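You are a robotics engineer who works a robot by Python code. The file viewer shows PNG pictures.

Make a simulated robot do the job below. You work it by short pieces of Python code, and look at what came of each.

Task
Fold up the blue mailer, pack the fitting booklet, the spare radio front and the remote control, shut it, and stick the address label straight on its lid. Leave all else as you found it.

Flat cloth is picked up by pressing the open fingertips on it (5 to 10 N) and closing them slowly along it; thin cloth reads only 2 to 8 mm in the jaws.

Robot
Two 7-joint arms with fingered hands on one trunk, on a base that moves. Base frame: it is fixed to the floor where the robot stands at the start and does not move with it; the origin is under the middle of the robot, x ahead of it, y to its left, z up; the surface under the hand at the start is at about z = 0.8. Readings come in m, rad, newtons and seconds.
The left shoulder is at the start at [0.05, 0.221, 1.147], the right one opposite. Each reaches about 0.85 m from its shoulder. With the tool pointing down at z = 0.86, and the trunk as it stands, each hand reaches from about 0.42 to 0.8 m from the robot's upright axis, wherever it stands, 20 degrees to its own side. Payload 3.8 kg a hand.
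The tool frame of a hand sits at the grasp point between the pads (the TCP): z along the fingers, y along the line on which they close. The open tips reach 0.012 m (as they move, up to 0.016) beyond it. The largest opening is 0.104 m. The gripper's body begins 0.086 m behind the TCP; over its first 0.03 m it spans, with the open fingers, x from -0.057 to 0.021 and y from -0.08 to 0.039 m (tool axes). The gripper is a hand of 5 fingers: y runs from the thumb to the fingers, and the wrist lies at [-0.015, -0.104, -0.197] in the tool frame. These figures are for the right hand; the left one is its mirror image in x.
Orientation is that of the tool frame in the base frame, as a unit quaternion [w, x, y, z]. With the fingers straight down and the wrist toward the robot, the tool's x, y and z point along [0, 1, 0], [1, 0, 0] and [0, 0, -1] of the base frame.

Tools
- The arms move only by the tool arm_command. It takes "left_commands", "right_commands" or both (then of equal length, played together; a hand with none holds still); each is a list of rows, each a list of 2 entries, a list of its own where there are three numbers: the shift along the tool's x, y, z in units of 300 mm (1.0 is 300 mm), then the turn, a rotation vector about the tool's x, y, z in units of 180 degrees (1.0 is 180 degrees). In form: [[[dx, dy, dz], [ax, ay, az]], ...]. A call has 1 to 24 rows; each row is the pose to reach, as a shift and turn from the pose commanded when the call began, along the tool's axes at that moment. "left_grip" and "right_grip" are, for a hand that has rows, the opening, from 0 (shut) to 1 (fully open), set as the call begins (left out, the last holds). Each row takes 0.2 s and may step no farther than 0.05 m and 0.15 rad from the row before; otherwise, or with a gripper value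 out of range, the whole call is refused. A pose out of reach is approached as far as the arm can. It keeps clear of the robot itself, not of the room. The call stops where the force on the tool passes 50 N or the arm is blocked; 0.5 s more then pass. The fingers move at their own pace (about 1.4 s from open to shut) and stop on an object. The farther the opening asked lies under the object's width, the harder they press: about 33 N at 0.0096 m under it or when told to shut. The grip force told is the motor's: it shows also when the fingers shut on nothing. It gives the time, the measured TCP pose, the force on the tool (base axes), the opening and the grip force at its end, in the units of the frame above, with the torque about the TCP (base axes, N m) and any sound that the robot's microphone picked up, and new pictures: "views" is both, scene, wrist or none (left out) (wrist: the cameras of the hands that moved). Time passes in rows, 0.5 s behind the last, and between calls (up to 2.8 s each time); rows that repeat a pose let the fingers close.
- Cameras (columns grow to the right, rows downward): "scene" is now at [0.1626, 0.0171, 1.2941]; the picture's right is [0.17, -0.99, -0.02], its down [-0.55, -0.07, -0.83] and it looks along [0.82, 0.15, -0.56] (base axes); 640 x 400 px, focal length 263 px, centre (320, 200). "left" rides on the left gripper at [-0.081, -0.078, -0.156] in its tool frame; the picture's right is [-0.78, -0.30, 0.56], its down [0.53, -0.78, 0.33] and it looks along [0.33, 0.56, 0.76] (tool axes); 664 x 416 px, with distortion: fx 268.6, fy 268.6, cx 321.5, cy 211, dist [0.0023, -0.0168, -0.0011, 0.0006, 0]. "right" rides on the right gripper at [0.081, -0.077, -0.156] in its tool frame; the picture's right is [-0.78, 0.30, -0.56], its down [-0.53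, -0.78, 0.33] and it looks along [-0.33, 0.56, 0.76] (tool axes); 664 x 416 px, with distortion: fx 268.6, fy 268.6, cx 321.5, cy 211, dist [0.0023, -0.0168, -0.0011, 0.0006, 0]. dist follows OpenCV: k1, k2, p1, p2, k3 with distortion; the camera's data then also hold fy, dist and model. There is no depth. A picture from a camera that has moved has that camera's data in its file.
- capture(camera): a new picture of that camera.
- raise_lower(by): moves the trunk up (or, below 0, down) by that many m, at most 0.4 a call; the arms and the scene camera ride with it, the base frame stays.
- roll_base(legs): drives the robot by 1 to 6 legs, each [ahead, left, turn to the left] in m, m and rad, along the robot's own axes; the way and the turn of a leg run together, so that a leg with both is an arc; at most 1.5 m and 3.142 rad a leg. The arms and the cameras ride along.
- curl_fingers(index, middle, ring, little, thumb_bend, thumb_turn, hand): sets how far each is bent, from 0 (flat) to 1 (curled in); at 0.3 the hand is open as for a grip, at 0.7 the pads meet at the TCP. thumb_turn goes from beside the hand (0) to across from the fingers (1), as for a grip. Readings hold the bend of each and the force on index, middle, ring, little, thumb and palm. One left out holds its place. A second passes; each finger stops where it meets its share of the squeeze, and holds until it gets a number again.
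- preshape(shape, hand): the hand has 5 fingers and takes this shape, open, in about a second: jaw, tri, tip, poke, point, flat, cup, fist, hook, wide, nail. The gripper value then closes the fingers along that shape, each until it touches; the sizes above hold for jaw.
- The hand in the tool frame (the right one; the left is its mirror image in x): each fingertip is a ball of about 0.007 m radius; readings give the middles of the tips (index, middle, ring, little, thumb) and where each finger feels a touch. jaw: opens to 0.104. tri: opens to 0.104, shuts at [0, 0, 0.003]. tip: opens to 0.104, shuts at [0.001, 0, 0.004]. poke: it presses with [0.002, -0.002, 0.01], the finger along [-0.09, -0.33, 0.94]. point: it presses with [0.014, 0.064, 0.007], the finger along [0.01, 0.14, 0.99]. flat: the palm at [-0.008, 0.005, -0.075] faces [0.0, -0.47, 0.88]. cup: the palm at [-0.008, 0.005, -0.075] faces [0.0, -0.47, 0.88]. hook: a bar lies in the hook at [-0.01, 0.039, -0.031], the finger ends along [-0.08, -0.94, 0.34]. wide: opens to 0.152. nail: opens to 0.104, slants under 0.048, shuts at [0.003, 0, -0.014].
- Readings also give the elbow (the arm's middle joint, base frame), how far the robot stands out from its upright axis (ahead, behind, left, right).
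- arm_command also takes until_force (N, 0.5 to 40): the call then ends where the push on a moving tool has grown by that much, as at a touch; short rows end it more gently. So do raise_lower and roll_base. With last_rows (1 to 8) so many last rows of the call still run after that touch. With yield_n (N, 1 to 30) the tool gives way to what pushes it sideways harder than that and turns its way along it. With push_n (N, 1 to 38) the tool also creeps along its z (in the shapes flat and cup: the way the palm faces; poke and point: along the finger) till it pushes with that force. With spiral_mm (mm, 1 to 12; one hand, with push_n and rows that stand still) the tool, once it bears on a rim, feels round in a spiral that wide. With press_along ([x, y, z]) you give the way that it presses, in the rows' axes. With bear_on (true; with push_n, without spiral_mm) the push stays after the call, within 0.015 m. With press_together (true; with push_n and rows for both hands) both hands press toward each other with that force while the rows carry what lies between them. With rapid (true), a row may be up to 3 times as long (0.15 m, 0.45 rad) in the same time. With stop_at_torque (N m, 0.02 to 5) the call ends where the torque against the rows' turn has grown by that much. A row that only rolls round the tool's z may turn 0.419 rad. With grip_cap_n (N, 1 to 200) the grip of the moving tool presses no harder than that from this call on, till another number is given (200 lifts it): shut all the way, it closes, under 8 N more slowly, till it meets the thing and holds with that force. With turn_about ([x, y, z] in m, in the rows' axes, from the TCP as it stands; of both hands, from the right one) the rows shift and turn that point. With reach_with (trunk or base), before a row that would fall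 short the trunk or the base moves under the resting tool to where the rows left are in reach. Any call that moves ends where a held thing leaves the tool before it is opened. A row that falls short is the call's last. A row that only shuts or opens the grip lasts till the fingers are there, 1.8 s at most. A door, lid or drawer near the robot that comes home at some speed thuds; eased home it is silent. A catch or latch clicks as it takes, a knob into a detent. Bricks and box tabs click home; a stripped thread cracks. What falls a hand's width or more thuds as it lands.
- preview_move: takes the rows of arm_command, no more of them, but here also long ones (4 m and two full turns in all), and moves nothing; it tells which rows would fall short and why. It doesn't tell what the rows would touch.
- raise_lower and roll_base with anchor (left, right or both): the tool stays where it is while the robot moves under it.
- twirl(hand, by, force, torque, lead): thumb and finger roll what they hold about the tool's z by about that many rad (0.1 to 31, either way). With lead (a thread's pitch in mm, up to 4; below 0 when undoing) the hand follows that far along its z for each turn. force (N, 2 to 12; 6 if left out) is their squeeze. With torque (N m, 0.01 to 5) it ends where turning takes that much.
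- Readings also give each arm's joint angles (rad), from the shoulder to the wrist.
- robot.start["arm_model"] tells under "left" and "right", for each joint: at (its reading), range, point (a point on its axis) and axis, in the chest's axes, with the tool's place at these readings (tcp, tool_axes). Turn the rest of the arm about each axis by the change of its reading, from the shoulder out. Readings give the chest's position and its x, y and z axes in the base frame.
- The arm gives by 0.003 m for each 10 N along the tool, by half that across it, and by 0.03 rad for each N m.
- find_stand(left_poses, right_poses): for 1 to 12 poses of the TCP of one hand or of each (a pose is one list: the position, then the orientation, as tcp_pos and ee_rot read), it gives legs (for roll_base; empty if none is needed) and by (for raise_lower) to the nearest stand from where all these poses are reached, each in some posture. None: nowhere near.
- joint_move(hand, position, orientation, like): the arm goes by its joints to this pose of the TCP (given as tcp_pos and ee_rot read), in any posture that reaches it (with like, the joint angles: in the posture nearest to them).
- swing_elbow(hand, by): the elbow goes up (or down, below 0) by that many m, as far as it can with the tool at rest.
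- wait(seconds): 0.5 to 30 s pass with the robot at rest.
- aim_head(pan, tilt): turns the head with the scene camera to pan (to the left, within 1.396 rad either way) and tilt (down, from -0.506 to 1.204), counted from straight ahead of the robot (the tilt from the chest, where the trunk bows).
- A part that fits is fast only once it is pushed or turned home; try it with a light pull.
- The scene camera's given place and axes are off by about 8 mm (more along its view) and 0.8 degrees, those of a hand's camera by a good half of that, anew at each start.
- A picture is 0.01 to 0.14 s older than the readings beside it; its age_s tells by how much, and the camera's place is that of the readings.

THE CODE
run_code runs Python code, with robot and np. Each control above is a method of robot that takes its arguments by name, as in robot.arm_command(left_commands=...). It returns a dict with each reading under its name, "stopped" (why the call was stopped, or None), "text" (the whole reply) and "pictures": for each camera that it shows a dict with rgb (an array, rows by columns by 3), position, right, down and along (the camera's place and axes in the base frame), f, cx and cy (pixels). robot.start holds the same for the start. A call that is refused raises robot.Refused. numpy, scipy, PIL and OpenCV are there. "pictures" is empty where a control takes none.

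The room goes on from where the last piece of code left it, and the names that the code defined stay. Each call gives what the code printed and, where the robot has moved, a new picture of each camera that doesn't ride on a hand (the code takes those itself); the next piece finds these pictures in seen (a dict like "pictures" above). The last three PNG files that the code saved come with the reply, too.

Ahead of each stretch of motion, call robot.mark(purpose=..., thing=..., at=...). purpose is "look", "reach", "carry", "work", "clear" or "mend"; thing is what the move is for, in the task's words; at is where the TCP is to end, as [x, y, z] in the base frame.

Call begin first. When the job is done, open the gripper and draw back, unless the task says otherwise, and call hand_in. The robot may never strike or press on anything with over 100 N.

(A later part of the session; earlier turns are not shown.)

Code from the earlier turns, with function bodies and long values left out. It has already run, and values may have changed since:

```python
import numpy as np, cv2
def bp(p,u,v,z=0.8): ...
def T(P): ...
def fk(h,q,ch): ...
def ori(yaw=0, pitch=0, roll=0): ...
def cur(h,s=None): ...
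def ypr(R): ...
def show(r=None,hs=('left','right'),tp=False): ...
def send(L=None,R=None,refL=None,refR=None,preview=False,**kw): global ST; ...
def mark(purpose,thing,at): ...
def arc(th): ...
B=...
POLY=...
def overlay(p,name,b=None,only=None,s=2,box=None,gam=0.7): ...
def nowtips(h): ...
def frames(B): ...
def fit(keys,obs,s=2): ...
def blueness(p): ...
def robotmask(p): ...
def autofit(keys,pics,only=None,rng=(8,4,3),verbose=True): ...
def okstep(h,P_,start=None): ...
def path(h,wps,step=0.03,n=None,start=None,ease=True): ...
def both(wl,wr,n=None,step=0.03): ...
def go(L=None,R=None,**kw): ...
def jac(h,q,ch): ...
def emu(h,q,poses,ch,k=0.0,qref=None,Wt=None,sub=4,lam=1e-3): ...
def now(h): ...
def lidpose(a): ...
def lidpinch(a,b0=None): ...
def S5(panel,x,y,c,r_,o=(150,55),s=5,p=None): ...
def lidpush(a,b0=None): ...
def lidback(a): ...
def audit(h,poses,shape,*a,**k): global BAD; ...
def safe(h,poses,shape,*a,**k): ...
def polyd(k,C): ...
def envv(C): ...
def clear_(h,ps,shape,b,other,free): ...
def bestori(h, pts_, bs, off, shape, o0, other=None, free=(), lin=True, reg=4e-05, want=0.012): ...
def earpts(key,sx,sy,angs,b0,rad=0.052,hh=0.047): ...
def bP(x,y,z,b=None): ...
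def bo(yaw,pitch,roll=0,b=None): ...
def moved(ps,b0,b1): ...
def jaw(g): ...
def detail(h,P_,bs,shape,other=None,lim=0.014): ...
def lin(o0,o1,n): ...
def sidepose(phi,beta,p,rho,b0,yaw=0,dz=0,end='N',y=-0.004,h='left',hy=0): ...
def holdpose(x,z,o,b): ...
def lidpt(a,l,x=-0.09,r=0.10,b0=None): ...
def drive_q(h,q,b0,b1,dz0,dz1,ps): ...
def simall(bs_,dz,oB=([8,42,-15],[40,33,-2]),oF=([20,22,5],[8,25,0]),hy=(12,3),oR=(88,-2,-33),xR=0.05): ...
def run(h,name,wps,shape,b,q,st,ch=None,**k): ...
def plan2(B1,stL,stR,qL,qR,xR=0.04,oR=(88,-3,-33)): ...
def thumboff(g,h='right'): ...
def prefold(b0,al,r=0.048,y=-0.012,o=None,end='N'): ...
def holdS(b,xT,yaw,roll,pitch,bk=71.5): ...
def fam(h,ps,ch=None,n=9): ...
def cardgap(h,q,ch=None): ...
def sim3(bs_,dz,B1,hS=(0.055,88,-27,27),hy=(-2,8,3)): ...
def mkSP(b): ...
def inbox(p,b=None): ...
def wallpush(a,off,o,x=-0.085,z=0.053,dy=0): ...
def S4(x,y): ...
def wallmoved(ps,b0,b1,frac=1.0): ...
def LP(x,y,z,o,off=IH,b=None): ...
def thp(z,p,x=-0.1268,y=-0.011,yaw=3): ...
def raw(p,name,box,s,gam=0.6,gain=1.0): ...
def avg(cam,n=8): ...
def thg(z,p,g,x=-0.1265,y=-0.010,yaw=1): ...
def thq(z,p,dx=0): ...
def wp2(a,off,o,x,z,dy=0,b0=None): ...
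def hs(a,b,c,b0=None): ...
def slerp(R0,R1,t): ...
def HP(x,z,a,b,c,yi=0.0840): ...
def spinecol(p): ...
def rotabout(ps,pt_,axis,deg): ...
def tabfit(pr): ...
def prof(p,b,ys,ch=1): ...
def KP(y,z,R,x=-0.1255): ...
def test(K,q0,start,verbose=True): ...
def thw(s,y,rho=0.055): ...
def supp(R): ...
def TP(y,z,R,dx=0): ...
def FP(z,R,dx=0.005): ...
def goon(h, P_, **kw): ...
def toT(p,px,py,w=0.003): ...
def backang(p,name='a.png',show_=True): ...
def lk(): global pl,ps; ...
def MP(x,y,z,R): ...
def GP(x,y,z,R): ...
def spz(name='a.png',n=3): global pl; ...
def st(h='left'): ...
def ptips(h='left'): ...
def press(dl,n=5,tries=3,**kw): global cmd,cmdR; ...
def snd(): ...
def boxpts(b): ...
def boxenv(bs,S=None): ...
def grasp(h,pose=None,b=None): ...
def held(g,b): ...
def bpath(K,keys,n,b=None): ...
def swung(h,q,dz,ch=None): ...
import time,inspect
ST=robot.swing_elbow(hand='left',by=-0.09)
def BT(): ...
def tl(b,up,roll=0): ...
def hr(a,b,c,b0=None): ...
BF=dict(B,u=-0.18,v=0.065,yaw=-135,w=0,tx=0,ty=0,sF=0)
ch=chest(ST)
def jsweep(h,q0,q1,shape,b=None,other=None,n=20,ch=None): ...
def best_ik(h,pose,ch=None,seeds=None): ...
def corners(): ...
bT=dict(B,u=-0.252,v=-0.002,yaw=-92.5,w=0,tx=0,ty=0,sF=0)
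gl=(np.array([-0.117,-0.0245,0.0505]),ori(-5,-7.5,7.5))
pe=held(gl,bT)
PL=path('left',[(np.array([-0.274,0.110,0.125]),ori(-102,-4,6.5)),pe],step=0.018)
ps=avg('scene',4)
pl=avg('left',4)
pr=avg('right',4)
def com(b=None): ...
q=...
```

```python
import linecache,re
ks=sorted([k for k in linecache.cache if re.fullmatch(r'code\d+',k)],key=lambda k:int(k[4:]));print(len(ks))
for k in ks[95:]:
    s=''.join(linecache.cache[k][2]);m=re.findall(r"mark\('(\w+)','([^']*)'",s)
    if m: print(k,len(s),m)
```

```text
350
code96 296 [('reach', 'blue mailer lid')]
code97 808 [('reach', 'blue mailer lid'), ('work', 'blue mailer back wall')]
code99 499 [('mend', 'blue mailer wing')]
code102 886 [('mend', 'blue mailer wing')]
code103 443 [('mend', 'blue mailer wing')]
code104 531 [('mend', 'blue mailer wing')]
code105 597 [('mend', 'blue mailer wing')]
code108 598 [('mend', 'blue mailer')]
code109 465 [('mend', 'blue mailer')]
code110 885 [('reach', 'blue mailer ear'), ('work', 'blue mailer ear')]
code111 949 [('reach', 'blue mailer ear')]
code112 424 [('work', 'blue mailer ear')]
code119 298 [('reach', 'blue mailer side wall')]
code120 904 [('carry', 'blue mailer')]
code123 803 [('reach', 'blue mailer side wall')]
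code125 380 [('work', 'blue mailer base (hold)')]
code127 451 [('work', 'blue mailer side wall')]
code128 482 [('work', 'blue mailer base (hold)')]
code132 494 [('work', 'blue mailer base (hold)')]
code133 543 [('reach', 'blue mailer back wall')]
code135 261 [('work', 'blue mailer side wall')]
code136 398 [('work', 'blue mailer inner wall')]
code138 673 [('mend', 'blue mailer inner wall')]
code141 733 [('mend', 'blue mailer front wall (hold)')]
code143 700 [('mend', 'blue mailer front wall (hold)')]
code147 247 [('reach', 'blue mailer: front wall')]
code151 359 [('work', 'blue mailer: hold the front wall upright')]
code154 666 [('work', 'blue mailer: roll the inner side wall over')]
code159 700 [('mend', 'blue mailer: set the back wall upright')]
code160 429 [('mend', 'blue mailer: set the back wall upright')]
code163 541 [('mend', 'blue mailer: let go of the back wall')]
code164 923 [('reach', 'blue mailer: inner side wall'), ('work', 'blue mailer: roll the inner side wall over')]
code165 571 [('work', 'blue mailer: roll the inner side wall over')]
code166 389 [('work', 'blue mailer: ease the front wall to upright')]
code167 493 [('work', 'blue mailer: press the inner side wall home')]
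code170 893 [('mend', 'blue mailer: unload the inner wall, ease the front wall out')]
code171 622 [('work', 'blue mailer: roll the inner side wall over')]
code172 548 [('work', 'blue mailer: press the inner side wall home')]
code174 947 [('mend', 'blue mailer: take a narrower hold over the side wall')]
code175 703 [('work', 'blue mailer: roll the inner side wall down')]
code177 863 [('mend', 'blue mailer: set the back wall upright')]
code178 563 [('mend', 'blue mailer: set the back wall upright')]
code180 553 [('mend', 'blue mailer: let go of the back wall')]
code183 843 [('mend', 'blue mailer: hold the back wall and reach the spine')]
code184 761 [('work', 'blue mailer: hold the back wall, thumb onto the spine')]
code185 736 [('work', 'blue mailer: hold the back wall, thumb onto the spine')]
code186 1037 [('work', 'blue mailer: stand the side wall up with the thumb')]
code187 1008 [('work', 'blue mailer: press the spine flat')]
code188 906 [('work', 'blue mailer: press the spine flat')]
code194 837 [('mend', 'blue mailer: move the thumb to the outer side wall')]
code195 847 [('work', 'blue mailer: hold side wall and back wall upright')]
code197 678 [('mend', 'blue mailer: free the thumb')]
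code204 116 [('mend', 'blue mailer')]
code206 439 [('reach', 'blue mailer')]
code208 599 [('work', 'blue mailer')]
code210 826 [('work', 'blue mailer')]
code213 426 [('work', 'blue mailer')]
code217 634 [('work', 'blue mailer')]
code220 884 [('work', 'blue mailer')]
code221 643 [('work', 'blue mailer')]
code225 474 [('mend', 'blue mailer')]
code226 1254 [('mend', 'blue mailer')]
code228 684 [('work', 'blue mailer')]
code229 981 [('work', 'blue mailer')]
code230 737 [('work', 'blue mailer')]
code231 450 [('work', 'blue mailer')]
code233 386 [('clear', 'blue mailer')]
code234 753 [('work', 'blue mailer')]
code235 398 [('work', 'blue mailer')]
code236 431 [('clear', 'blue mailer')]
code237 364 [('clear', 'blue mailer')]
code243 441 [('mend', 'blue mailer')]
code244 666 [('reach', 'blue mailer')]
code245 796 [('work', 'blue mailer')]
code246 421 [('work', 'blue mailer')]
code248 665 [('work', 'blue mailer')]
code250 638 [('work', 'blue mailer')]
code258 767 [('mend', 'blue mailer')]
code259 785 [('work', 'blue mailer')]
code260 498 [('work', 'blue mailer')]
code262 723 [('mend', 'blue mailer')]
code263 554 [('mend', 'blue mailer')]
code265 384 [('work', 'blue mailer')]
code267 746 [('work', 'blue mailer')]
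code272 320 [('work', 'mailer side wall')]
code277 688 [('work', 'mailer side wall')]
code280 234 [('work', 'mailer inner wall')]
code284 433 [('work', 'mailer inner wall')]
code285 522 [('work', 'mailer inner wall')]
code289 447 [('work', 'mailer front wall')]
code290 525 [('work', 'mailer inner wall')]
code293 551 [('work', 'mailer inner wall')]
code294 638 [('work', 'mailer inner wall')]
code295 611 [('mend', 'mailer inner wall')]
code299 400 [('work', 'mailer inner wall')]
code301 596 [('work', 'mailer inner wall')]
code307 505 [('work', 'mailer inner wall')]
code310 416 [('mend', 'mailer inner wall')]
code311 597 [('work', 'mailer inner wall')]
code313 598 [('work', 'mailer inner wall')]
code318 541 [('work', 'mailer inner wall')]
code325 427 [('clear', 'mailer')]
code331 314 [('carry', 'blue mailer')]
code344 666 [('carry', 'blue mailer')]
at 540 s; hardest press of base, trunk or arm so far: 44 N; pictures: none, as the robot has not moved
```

```python
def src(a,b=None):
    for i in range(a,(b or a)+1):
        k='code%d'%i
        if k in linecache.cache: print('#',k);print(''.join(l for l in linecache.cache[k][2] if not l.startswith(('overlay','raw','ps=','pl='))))
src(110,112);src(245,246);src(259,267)
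```

```text
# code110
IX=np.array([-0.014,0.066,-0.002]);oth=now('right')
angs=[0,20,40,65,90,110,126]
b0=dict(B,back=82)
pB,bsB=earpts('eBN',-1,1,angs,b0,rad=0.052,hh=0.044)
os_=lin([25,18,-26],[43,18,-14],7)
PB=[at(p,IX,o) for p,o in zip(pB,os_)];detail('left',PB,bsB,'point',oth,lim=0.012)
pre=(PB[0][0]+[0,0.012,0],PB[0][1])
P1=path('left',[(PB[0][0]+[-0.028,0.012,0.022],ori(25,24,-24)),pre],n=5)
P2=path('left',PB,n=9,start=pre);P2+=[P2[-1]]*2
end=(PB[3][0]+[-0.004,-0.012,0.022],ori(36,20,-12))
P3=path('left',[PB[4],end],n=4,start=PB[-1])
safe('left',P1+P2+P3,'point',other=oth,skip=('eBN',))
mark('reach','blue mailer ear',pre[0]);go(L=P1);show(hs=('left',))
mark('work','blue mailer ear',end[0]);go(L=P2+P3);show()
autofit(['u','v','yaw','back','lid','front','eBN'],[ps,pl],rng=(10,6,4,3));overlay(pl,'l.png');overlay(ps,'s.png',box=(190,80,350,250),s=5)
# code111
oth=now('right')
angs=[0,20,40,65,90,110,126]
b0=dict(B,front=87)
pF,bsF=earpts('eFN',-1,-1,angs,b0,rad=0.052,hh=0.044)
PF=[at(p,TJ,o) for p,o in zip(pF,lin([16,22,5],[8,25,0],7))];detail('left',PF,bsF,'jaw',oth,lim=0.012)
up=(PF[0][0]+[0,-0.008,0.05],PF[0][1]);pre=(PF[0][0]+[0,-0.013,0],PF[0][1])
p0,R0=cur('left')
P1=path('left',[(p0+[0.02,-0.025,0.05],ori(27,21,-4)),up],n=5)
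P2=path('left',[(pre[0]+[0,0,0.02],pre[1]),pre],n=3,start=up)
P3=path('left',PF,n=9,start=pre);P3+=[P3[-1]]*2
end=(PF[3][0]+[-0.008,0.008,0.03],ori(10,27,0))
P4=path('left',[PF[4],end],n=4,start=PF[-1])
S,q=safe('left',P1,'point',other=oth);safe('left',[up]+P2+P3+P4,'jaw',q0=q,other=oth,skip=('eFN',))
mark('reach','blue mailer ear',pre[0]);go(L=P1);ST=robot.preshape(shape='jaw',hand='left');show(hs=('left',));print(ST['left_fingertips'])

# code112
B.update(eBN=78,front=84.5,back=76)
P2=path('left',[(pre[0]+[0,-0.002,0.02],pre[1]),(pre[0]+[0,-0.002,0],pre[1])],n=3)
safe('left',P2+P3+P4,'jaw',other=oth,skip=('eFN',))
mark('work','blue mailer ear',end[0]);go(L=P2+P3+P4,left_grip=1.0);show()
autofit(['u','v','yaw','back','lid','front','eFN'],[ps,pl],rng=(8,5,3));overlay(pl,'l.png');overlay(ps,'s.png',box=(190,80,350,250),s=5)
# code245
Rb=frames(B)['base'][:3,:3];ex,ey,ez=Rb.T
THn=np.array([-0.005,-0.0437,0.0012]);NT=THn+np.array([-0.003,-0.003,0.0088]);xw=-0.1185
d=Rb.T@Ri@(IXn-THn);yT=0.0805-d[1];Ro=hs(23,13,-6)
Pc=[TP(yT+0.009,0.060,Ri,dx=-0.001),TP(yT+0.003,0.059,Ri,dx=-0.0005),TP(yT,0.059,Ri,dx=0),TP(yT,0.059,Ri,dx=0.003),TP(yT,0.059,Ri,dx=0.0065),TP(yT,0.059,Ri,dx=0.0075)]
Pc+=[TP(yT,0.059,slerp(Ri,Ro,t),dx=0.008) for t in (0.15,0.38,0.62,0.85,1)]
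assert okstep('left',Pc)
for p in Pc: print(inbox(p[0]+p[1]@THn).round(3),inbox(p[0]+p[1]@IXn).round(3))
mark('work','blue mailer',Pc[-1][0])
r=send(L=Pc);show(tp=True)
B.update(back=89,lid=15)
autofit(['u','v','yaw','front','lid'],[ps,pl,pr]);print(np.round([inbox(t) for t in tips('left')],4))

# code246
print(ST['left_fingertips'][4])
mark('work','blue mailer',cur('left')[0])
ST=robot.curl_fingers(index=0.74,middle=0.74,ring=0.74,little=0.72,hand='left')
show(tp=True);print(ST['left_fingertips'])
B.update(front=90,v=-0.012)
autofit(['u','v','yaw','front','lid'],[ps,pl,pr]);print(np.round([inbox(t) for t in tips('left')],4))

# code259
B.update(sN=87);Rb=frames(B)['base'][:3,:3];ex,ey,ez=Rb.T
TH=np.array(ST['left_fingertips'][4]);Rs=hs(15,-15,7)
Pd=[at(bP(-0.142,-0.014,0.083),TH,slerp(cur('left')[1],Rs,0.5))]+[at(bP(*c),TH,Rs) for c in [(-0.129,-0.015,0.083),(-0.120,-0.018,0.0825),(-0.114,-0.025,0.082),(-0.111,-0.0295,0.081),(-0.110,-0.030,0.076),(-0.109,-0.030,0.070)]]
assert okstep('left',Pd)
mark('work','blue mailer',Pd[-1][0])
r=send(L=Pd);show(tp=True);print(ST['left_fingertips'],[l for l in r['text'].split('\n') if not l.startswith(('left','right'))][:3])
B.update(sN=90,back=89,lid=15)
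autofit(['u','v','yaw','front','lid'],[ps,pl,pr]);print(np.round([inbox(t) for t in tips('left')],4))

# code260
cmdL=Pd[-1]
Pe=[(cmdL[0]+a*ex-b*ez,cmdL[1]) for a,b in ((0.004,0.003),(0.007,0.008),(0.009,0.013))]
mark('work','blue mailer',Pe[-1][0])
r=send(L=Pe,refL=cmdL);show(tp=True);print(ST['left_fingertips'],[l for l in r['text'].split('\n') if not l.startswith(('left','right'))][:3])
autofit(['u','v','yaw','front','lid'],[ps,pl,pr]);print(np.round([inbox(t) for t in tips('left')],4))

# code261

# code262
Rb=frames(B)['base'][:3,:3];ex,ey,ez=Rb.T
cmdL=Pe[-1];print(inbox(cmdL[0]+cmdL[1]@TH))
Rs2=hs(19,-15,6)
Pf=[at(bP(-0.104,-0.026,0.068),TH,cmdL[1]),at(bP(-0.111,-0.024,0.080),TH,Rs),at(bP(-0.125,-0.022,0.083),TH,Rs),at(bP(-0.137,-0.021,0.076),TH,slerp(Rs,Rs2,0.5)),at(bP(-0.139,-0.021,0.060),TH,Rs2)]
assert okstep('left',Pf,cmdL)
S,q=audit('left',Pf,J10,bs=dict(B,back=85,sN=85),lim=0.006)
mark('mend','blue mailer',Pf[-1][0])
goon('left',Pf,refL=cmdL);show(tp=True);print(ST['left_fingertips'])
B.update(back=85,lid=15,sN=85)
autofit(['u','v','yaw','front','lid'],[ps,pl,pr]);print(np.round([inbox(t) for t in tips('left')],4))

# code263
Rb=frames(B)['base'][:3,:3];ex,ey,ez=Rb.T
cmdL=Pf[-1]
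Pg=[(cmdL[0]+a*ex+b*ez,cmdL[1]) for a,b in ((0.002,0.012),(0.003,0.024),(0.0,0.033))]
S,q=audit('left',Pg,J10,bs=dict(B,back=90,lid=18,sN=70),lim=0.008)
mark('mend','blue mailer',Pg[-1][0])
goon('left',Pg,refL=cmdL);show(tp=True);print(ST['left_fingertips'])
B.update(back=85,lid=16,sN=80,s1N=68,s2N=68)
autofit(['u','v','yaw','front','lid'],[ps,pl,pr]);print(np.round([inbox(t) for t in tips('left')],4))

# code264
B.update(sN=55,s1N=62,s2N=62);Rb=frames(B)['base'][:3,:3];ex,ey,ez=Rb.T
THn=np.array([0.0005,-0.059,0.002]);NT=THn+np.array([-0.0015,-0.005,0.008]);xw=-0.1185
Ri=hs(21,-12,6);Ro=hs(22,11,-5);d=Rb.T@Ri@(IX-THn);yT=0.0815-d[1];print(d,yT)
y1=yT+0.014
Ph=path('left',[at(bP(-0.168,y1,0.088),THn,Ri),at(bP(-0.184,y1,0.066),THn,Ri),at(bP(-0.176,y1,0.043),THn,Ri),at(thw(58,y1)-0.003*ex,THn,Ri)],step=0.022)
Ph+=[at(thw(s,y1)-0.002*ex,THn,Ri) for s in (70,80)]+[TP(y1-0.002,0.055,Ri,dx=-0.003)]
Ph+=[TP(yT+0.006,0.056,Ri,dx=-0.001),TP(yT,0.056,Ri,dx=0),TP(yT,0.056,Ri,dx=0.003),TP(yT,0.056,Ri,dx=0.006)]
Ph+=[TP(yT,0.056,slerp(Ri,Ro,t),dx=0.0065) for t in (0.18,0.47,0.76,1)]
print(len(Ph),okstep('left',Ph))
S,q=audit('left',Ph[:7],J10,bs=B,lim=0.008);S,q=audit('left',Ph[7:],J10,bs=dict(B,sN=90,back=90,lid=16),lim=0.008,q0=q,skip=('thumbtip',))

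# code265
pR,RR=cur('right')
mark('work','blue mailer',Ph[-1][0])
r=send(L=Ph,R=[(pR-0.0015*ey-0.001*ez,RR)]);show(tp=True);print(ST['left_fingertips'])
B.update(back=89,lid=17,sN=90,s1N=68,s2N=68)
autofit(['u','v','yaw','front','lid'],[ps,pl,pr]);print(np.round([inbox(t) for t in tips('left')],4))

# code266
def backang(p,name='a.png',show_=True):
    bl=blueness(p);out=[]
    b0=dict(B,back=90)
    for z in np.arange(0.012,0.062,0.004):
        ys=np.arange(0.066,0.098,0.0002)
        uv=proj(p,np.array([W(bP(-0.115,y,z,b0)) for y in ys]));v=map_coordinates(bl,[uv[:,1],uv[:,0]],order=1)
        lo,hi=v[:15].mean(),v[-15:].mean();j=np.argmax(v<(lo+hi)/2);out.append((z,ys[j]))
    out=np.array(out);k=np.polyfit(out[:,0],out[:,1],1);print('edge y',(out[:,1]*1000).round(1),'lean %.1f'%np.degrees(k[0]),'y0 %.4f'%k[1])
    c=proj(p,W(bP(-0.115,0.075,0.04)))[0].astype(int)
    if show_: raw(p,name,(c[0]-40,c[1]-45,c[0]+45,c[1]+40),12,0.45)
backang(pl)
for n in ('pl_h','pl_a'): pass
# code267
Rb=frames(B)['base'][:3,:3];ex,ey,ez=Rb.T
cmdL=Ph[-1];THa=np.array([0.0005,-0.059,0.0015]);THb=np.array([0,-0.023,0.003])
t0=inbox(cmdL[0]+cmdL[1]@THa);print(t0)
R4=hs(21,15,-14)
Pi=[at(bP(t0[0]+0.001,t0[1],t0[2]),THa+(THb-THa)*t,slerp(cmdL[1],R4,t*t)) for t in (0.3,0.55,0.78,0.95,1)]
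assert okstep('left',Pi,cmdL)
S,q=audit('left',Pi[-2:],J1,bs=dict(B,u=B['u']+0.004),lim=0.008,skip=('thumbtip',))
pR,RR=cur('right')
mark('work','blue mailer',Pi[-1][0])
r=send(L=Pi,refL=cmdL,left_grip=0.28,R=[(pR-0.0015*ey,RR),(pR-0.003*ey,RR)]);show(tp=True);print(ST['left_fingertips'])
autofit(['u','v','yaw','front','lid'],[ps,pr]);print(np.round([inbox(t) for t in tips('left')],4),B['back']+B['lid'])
at 540 s; hardest press of base, trunk or arm so far: 44 N; pictures: none, as the robot has not moved
```

```python
for (u,v,yaw) in [(-0.175,0.035,-130),(-0.175,0.05,-130),(-0.18,0.045,-135),(-0.17,0.05,-125)]:
    b=dict(B,u=u,v=v,yaw=yaw)
    for x,roll in [(-0.035,12),(-0.02,12),(-0.03,5),(-0.035,18)]:
        e,q=best_ik('left',(bP(x,-0.075,0.045,b),bo(90,0,roll,b)),seeds=[[1.2,0.3,-0.9,0.8,1.0,-1.3,-0.8]]);print(u,v,yaw,x,roll,round(e,3),q.round(2))
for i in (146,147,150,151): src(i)
```

```text
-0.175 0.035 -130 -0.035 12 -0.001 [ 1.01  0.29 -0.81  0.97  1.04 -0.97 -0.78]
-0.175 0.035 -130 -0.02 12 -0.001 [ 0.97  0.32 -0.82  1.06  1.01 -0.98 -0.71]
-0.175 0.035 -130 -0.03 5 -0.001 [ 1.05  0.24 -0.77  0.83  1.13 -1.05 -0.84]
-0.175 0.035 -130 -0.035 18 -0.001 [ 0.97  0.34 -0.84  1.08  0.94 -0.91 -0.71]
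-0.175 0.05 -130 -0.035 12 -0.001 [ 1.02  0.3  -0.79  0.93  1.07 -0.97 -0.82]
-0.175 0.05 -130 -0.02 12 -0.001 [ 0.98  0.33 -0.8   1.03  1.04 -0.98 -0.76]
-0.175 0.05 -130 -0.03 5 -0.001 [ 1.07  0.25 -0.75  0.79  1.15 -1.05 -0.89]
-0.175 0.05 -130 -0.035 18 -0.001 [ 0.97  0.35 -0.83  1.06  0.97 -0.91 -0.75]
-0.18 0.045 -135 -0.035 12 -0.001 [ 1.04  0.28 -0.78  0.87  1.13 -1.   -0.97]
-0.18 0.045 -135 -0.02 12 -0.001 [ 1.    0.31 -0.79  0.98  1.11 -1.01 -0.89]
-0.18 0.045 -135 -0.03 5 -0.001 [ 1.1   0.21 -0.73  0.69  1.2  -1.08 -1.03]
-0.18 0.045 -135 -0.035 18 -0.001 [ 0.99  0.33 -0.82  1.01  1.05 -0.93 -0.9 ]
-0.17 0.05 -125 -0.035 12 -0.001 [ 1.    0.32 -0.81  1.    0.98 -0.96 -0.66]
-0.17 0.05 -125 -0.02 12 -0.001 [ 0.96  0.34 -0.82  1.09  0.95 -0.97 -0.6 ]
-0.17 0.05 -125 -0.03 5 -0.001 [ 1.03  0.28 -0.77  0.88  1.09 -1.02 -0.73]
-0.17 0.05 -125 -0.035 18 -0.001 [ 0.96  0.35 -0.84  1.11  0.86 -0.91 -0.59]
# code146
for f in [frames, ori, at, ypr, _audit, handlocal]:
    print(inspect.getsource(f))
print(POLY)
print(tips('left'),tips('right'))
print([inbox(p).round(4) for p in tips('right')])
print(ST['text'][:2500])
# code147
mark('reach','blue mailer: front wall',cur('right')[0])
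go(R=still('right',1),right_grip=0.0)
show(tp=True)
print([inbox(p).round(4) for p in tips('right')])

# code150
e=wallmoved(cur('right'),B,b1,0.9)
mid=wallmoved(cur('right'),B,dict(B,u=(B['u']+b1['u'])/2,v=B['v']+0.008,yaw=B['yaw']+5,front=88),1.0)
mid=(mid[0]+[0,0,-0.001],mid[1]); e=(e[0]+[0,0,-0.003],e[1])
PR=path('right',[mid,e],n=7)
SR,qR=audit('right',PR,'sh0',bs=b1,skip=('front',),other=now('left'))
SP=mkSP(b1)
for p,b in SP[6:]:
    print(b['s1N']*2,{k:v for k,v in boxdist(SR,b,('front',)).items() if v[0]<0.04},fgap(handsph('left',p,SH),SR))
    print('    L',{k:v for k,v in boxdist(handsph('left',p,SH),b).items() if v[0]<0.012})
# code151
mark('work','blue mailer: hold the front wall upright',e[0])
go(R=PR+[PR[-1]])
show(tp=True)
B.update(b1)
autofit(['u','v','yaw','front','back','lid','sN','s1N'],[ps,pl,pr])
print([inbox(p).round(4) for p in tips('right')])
at 540 s; hardest press of base, trunk or arm so far: 44 N; pictures: none, as the robot has not moved
```

```python
p0,R0=cur('left');up=np.array([0,0,1.])
RA=bo(90,0,8);pA=bP(-0.03,-0.075,0.04)
PL=[(p0+0.001*up,R0)]*2
PL+=path('left',[(p0+0.035*up+[-0.004,-0.002,0],R0),(bP(-0.10,-0.04,0.098),bo(20,-4,6)),(bP(-0.06,-0.066,0.104),bo(60,0,7)),(pA+0.055*up,RA)],start=PL[-1])
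print(len(PL))
S,q=audit('left',PL[3:],jaw(0.33),other=now('right'));assert not BAD
mark('reach','blue mailer',pA)
r=go(L=PL,left_grip=0.33);show(hs=('left',));st('left')
ps=avg('scene',4);pl=avg('left',4);pr=avg('right',4)
autofit(['u','v','yaw','front','lid'],[ps,pl,pr],rng=(8,5,3))
overlay(ps,'a.png',s=4,box=(200,20,520,280));overlay(pl,'b.png',s=2);st('left')
```

```text
21
left err 0.000 {'sN': (0.013, 'thumbtip', 0), 's1N': (0.013, 'thumbtip', 0)} min|j6| 1.21 limit j6 0.43 q [ 0.72  0.44 -0.8   1.82  0.39 -1.38  0.4 ]
t 544.4 stopped: None []
  left [-0.3244  0.0379  0.0976] [-3.9  0.1  8.2] F [-0.8 -0.8  0.1] gap 0.0335 ff [0.1, 0.1, 0.0, 0.1, 0.0, 0.0] elb [-0.71  0.19  0.21] []
tips [[-25.0, -52.4, 91.6], [-41.8, -52.0, 94.4], [-57.3, -51.2, 99.8], [-71.1, -50.0, 114.0], [-30.5, -102.0, 92.7]]
touch []
{'u': -0.2503, 'v': 0.0037, 'yaw': -92.6, 'front': 88.0, 'lid': 14.1} n [174, 100, 69] med 0.48
tips [[-24.9, -52.0, 91.6], [-41.7, -51.2, 94.4], [-57.2, -50.1, 99.8], [-71.0, -48.6, 114.0], [-31.5, -101.4, 92.7]]
touch []
at 544 s; hardest press of base, trunk or arm so far: 44 N; pictures: scene, a.png, b.png
```

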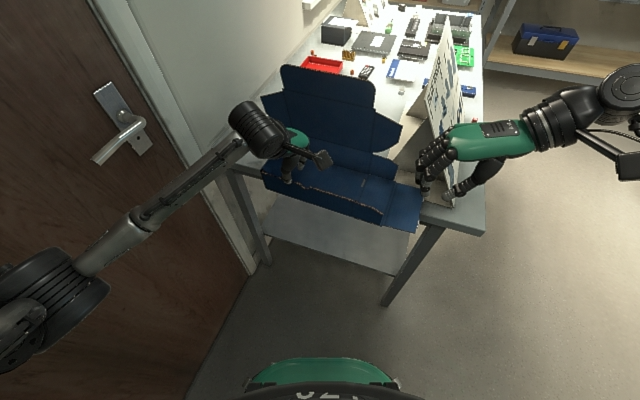

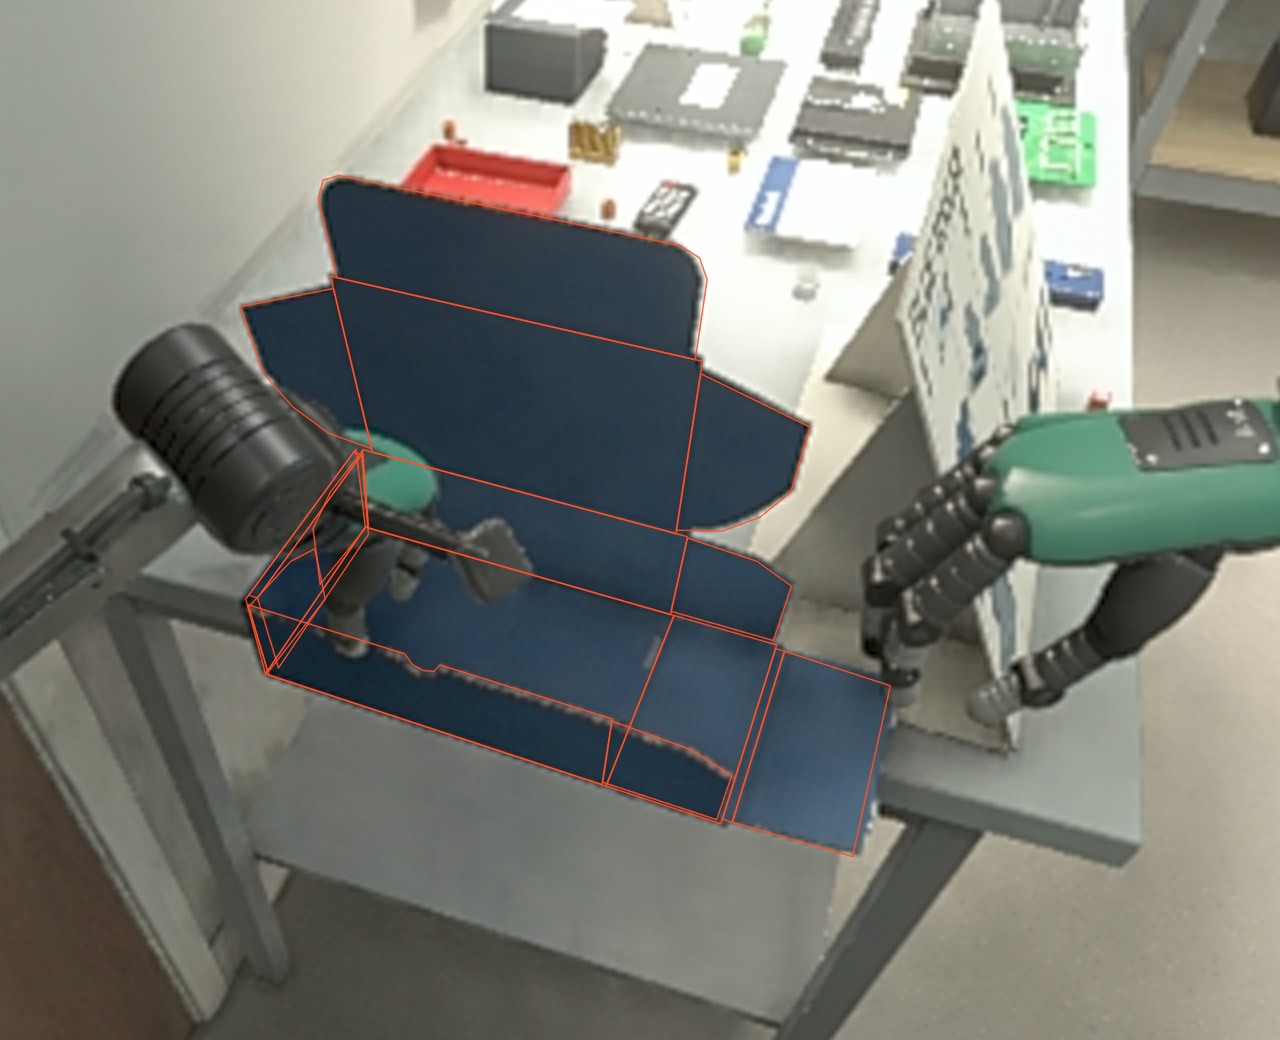

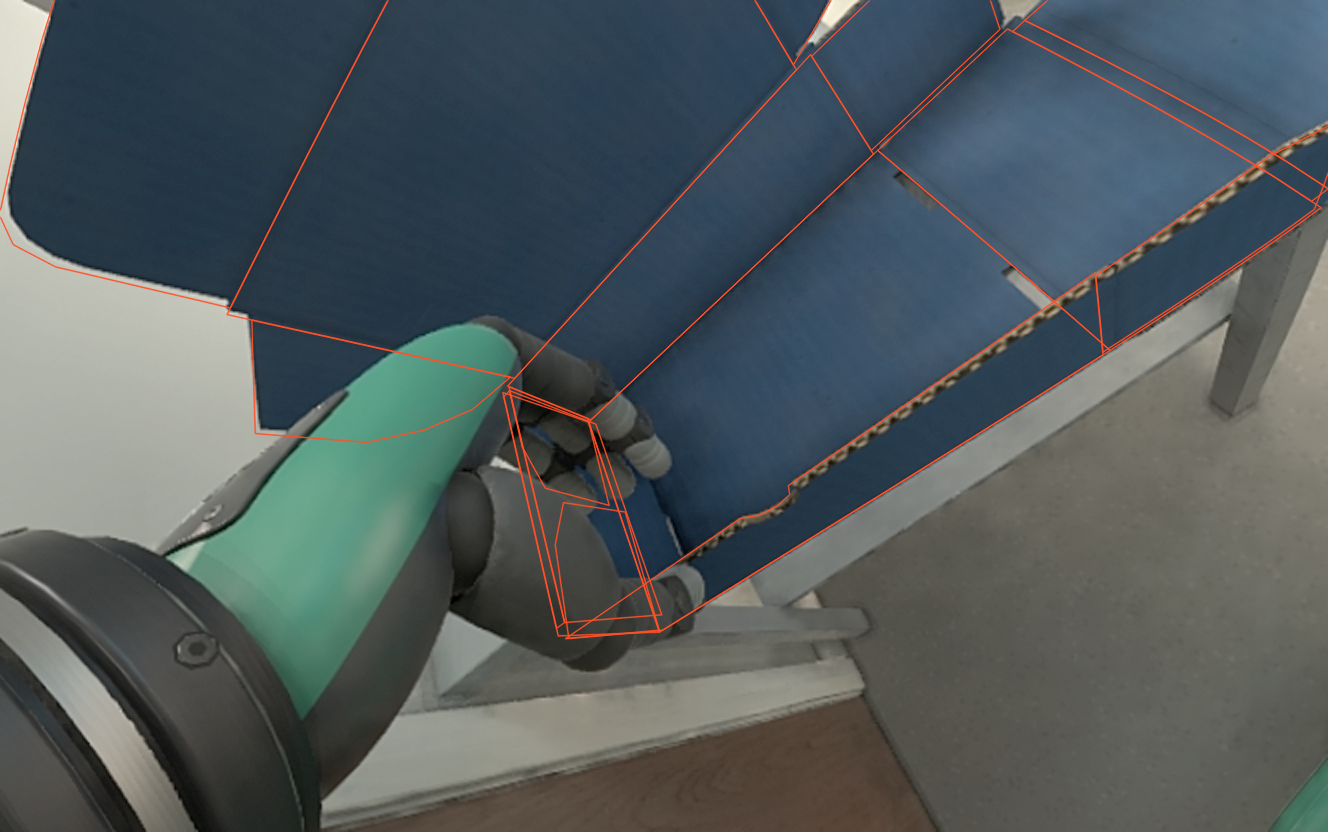

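```python
raw(pl,'a.png',(290,210,380,310),11,0.5)
def onplane(p,px,py,z=0.0015,b=None,axis=2):
    c=inbox(T(p['position']),b);q=inbox(toT(p,px,py,0.0),b);return c+(q-c)*(z-c[axis])/(q[axis]-c[axis])
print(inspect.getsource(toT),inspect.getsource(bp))
print(inbox(T(pl['position'])))
```

```text
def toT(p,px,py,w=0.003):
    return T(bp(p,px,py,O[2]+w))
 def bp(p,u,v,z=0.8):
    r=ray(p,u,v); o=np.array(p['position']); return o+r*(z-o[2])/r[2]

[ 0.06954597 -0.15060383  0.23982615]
at 544 s; hardest press of base, trunk or arm so far: 44 N; pictures: a.png
```

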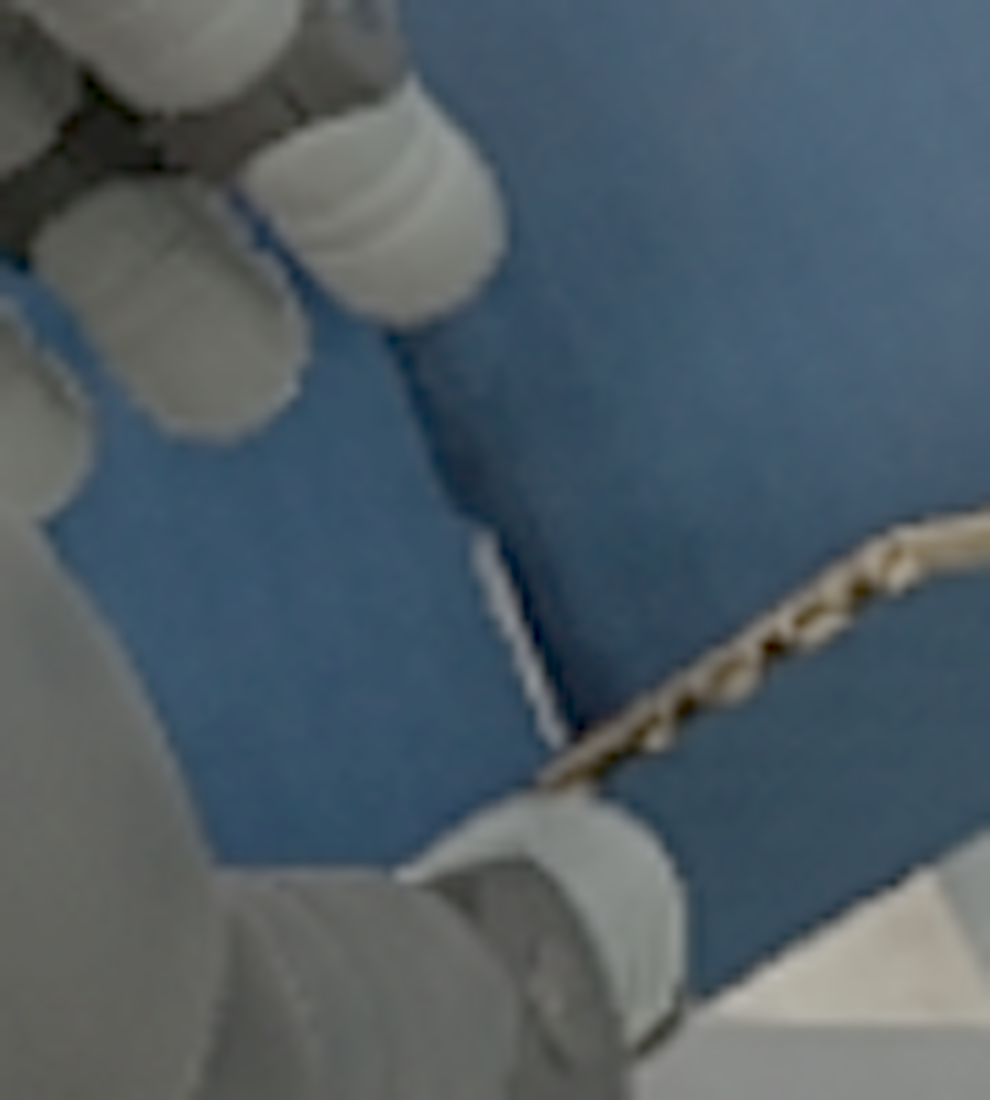

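```python
for X,Y in [(390,335),(455,510),(485,540),(565,745)]:
    px,py=290+X/11-0.5,210+Y/11-0.5
    print([ (onplane(pl,px,py,z)*1000).round(1).tolist() for z in (0.0015,0.006,0.012)])
# far slots as a check of the fit
for px,py in [(897/2,174/2),(935/2,210/2),(1005/2,270/2),(1052/2,307/2)]: print((onplane(pl,px,py)*1000).round(1))
ps=avg('scene',10);raw(ps,'b.png',(250,135,330,205),12,0.5);raw(pr,'c.png',(300,120,500,330),5,0.5)
```

```text
[[-85.6, 3.5, 1.5], [-82.7, 0.6, 6.0], [-78.8, -3.3, 12.0]]
[[-86.0, -18.5, 1.5], [-83.0, -21.0, 6.0], [-79.1, -24.3, 12.0]]
[[-83.9, -23.4, 1.5], [-81.0, -25.8, 6.0], [-77.1, -29.0, 12.0]]
[[-84.0, -46.9, 1.5], [-81.1, -48.8, 6.0], [-77.2, -51.4, 12.0]]
[114.3  52.2   1.5]
[113.4  20.7   1.5]
[113.7 -25.3   1.5]
[114.8 -50.    1.5]
at 544 s; hardest press of base, trunk or arm so far: 44 N; pictures: b.png, c.png
```

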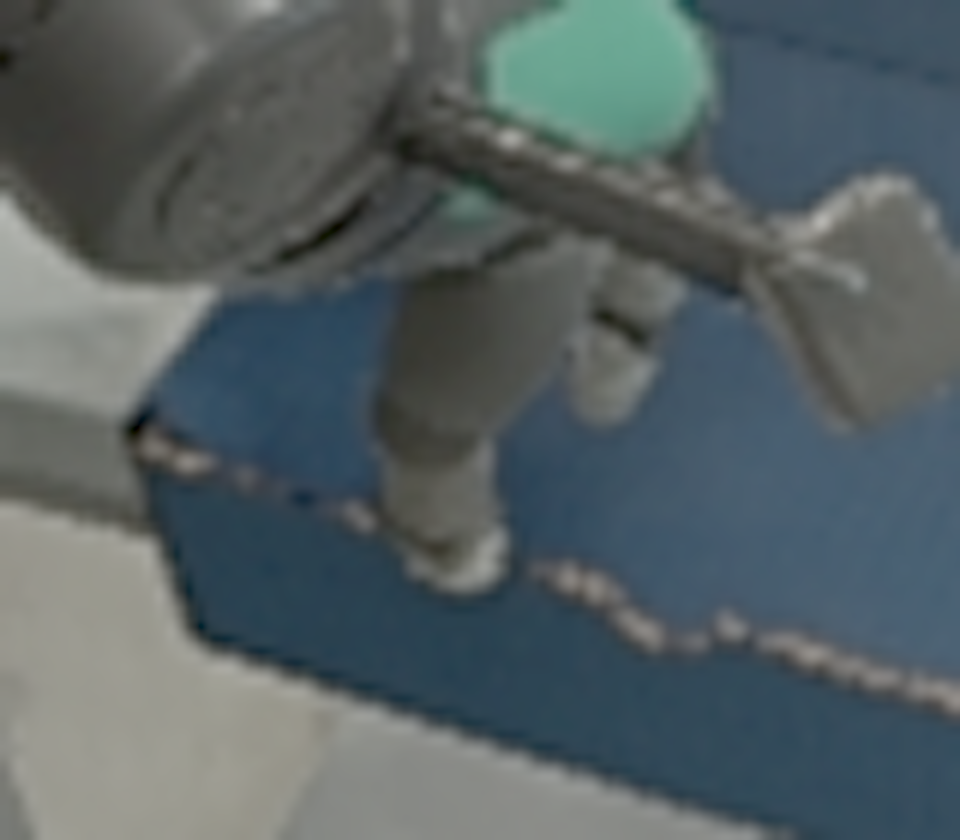

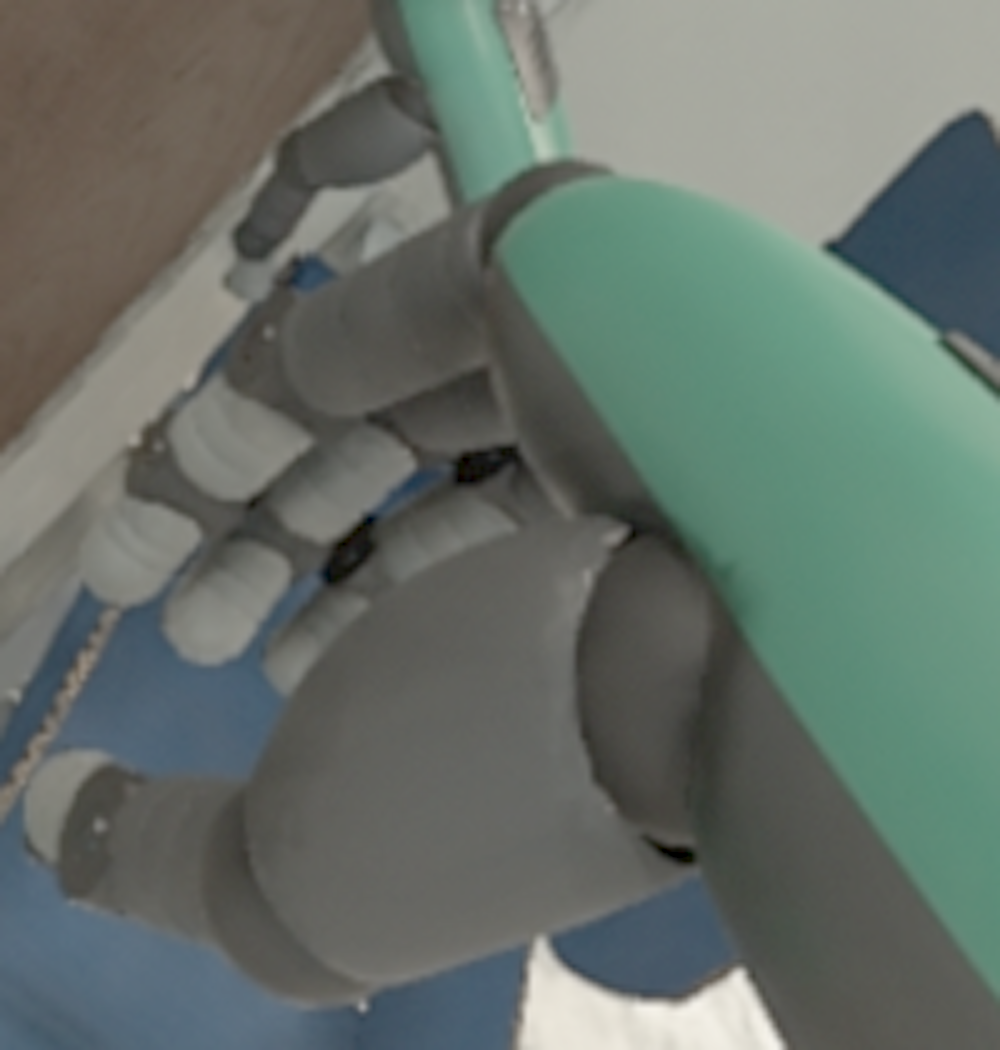

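```python
B.update(s1N=75,s2N=80)
RA=bo(90,0,8);pA=bP(-0.03,-0.0762,0.04)
PL=path('left',[(pA,RA)],n=3)
S,q=audit('left',PL,jaw(0.33),other=now('right'));assert not BAD
mark('reach','blue mailer',pA)
r=go(L=PL);r=send(L=[PL[-1]]*3,left_grip=0,grip_cap_n=40);show(hs=('left',));st('left')
gA=grasp('left');print(gA[0])
K1=[[B['u'],B['v'],B['yaw']],[-0.225,0.025,-112],[-0.175,0.048,-135]]
bs=bpath(K1,['u','v','yaw'],9);PL=[held(gA,b) for b in bs];print(okstep('left',PL))
S,q=audit('left',PL,nowtips('left'),bs=bs,other=now('right'),skip=('front',));boxenv(bs,now('right'))
```

```text
left err 0.000 {'front': (0.014, 'thumbtip', 0)} min|j6| 1.25 limit j6 0.68 q [ 0.67  0.46 -0.88  1.74  0.33 -1.25  0.47]
t 546.6 stopped: None []
  left [-0.3261  0.0374  0.041 ] [-2.3  0.   8.1] F [ 0.2 -0.3 -0.1] gap 0.0046 ff [0.1, 0.1, 0.0, 0.1, 0.0, 0.0] elb [-0.72  0.18  0.2 ] [('left_mean force', [-0.15, -0.04, -0.18])]
tips [[-24.9, -71.2, 33.9], [-41.9, -67.6, 37.1], [-56.8, -66.6, 43.3], [-71.5, -66.0, 57.9], [-30.7, -92.3, 36.2]]
touch []
[-0.030276   -0.07728069  0.0395    ]
True
left err 0.000 {} min|j6| 0.98 limit j2 0.65 q [ 1.1   0.25 -0.83  0.73  1.25 -1.01 -1.02]
box {'rib': (0.051, 0), 'post': (0.056, 6), 'wall': (0.178, 8), 'handle': (0.219, 1), 'card': (0.069, 0), 'arm': (0.112, 4)}
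at 547 s; hardest press of base, trunk or arm so far: 44 N; pictures: scene
```

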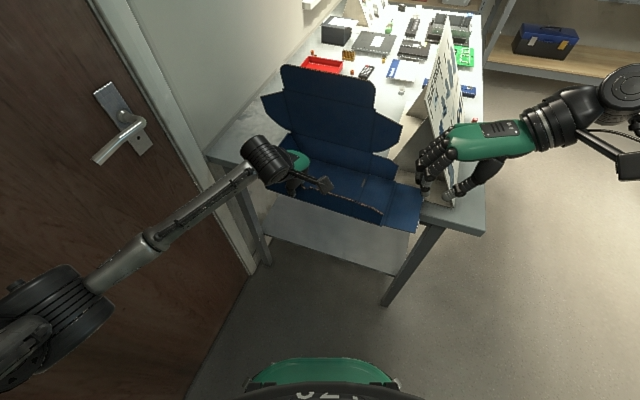

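```python
mark('carry','blue mailer',PL[-1][0])
r=go(L=PL);cmd=PL[-1];show(hs=('left',))
B.update(bs[-1]);ps=avg('scene',4);pl=avg('left',4);pr=avg('right',4)
autofit(['u','v','yaw','front','lid'],[ps,pl,pr],rng=(14,8,5,3));st('left')
overlay(ps,'a.png',s=4,box=(200,20,520,280));overlay(pl,'b.png',s=2);overlay(pr,'c.png',s=2)
```

```text
t 548.8 stopped: None []
  left [-0.2079  0.1223  0.039 ] [-44.5   0.2   7.7] F [-0.2 -0.3 -0.1] gap 0.0 ff [19.8, 7.3, 3.8, 0.1, 30.4, 0.1] elb [-0.62  0.15  0.27] [('left_touch', [[-0.0061, -0.0006, 0.0032], [0.0061, -0.0019, 0.0018], [0.0262, -0.0056, -0.0007], None, [-0.0009, -0.0042, 0.0017]])]
{'u': -0.1627, 'v': 0.0546, 'yaw': -125.4, 'front': 64.1, 'lid': 15.4} n [228, 85, 18] med 0.4
tips [[-22.3, -73.3, 32.8], [-36.1, -72.7, 36.6], [-56.2, -73.5, 42.1], [-67.8, -68.3, 54.9], [-28.7, -84.7, 35.6]]
touch [[-23.5, -77.5, 33.5], [-35.4, -76.9, 36.5], [-55.4, -77.5, 41.7], None, [-29.0, -80.3, 35.7]]
at 549 s; hardest press of base, trunk or arm so far: 44 N; pictures: scene, a.png, b.png, c.png
```

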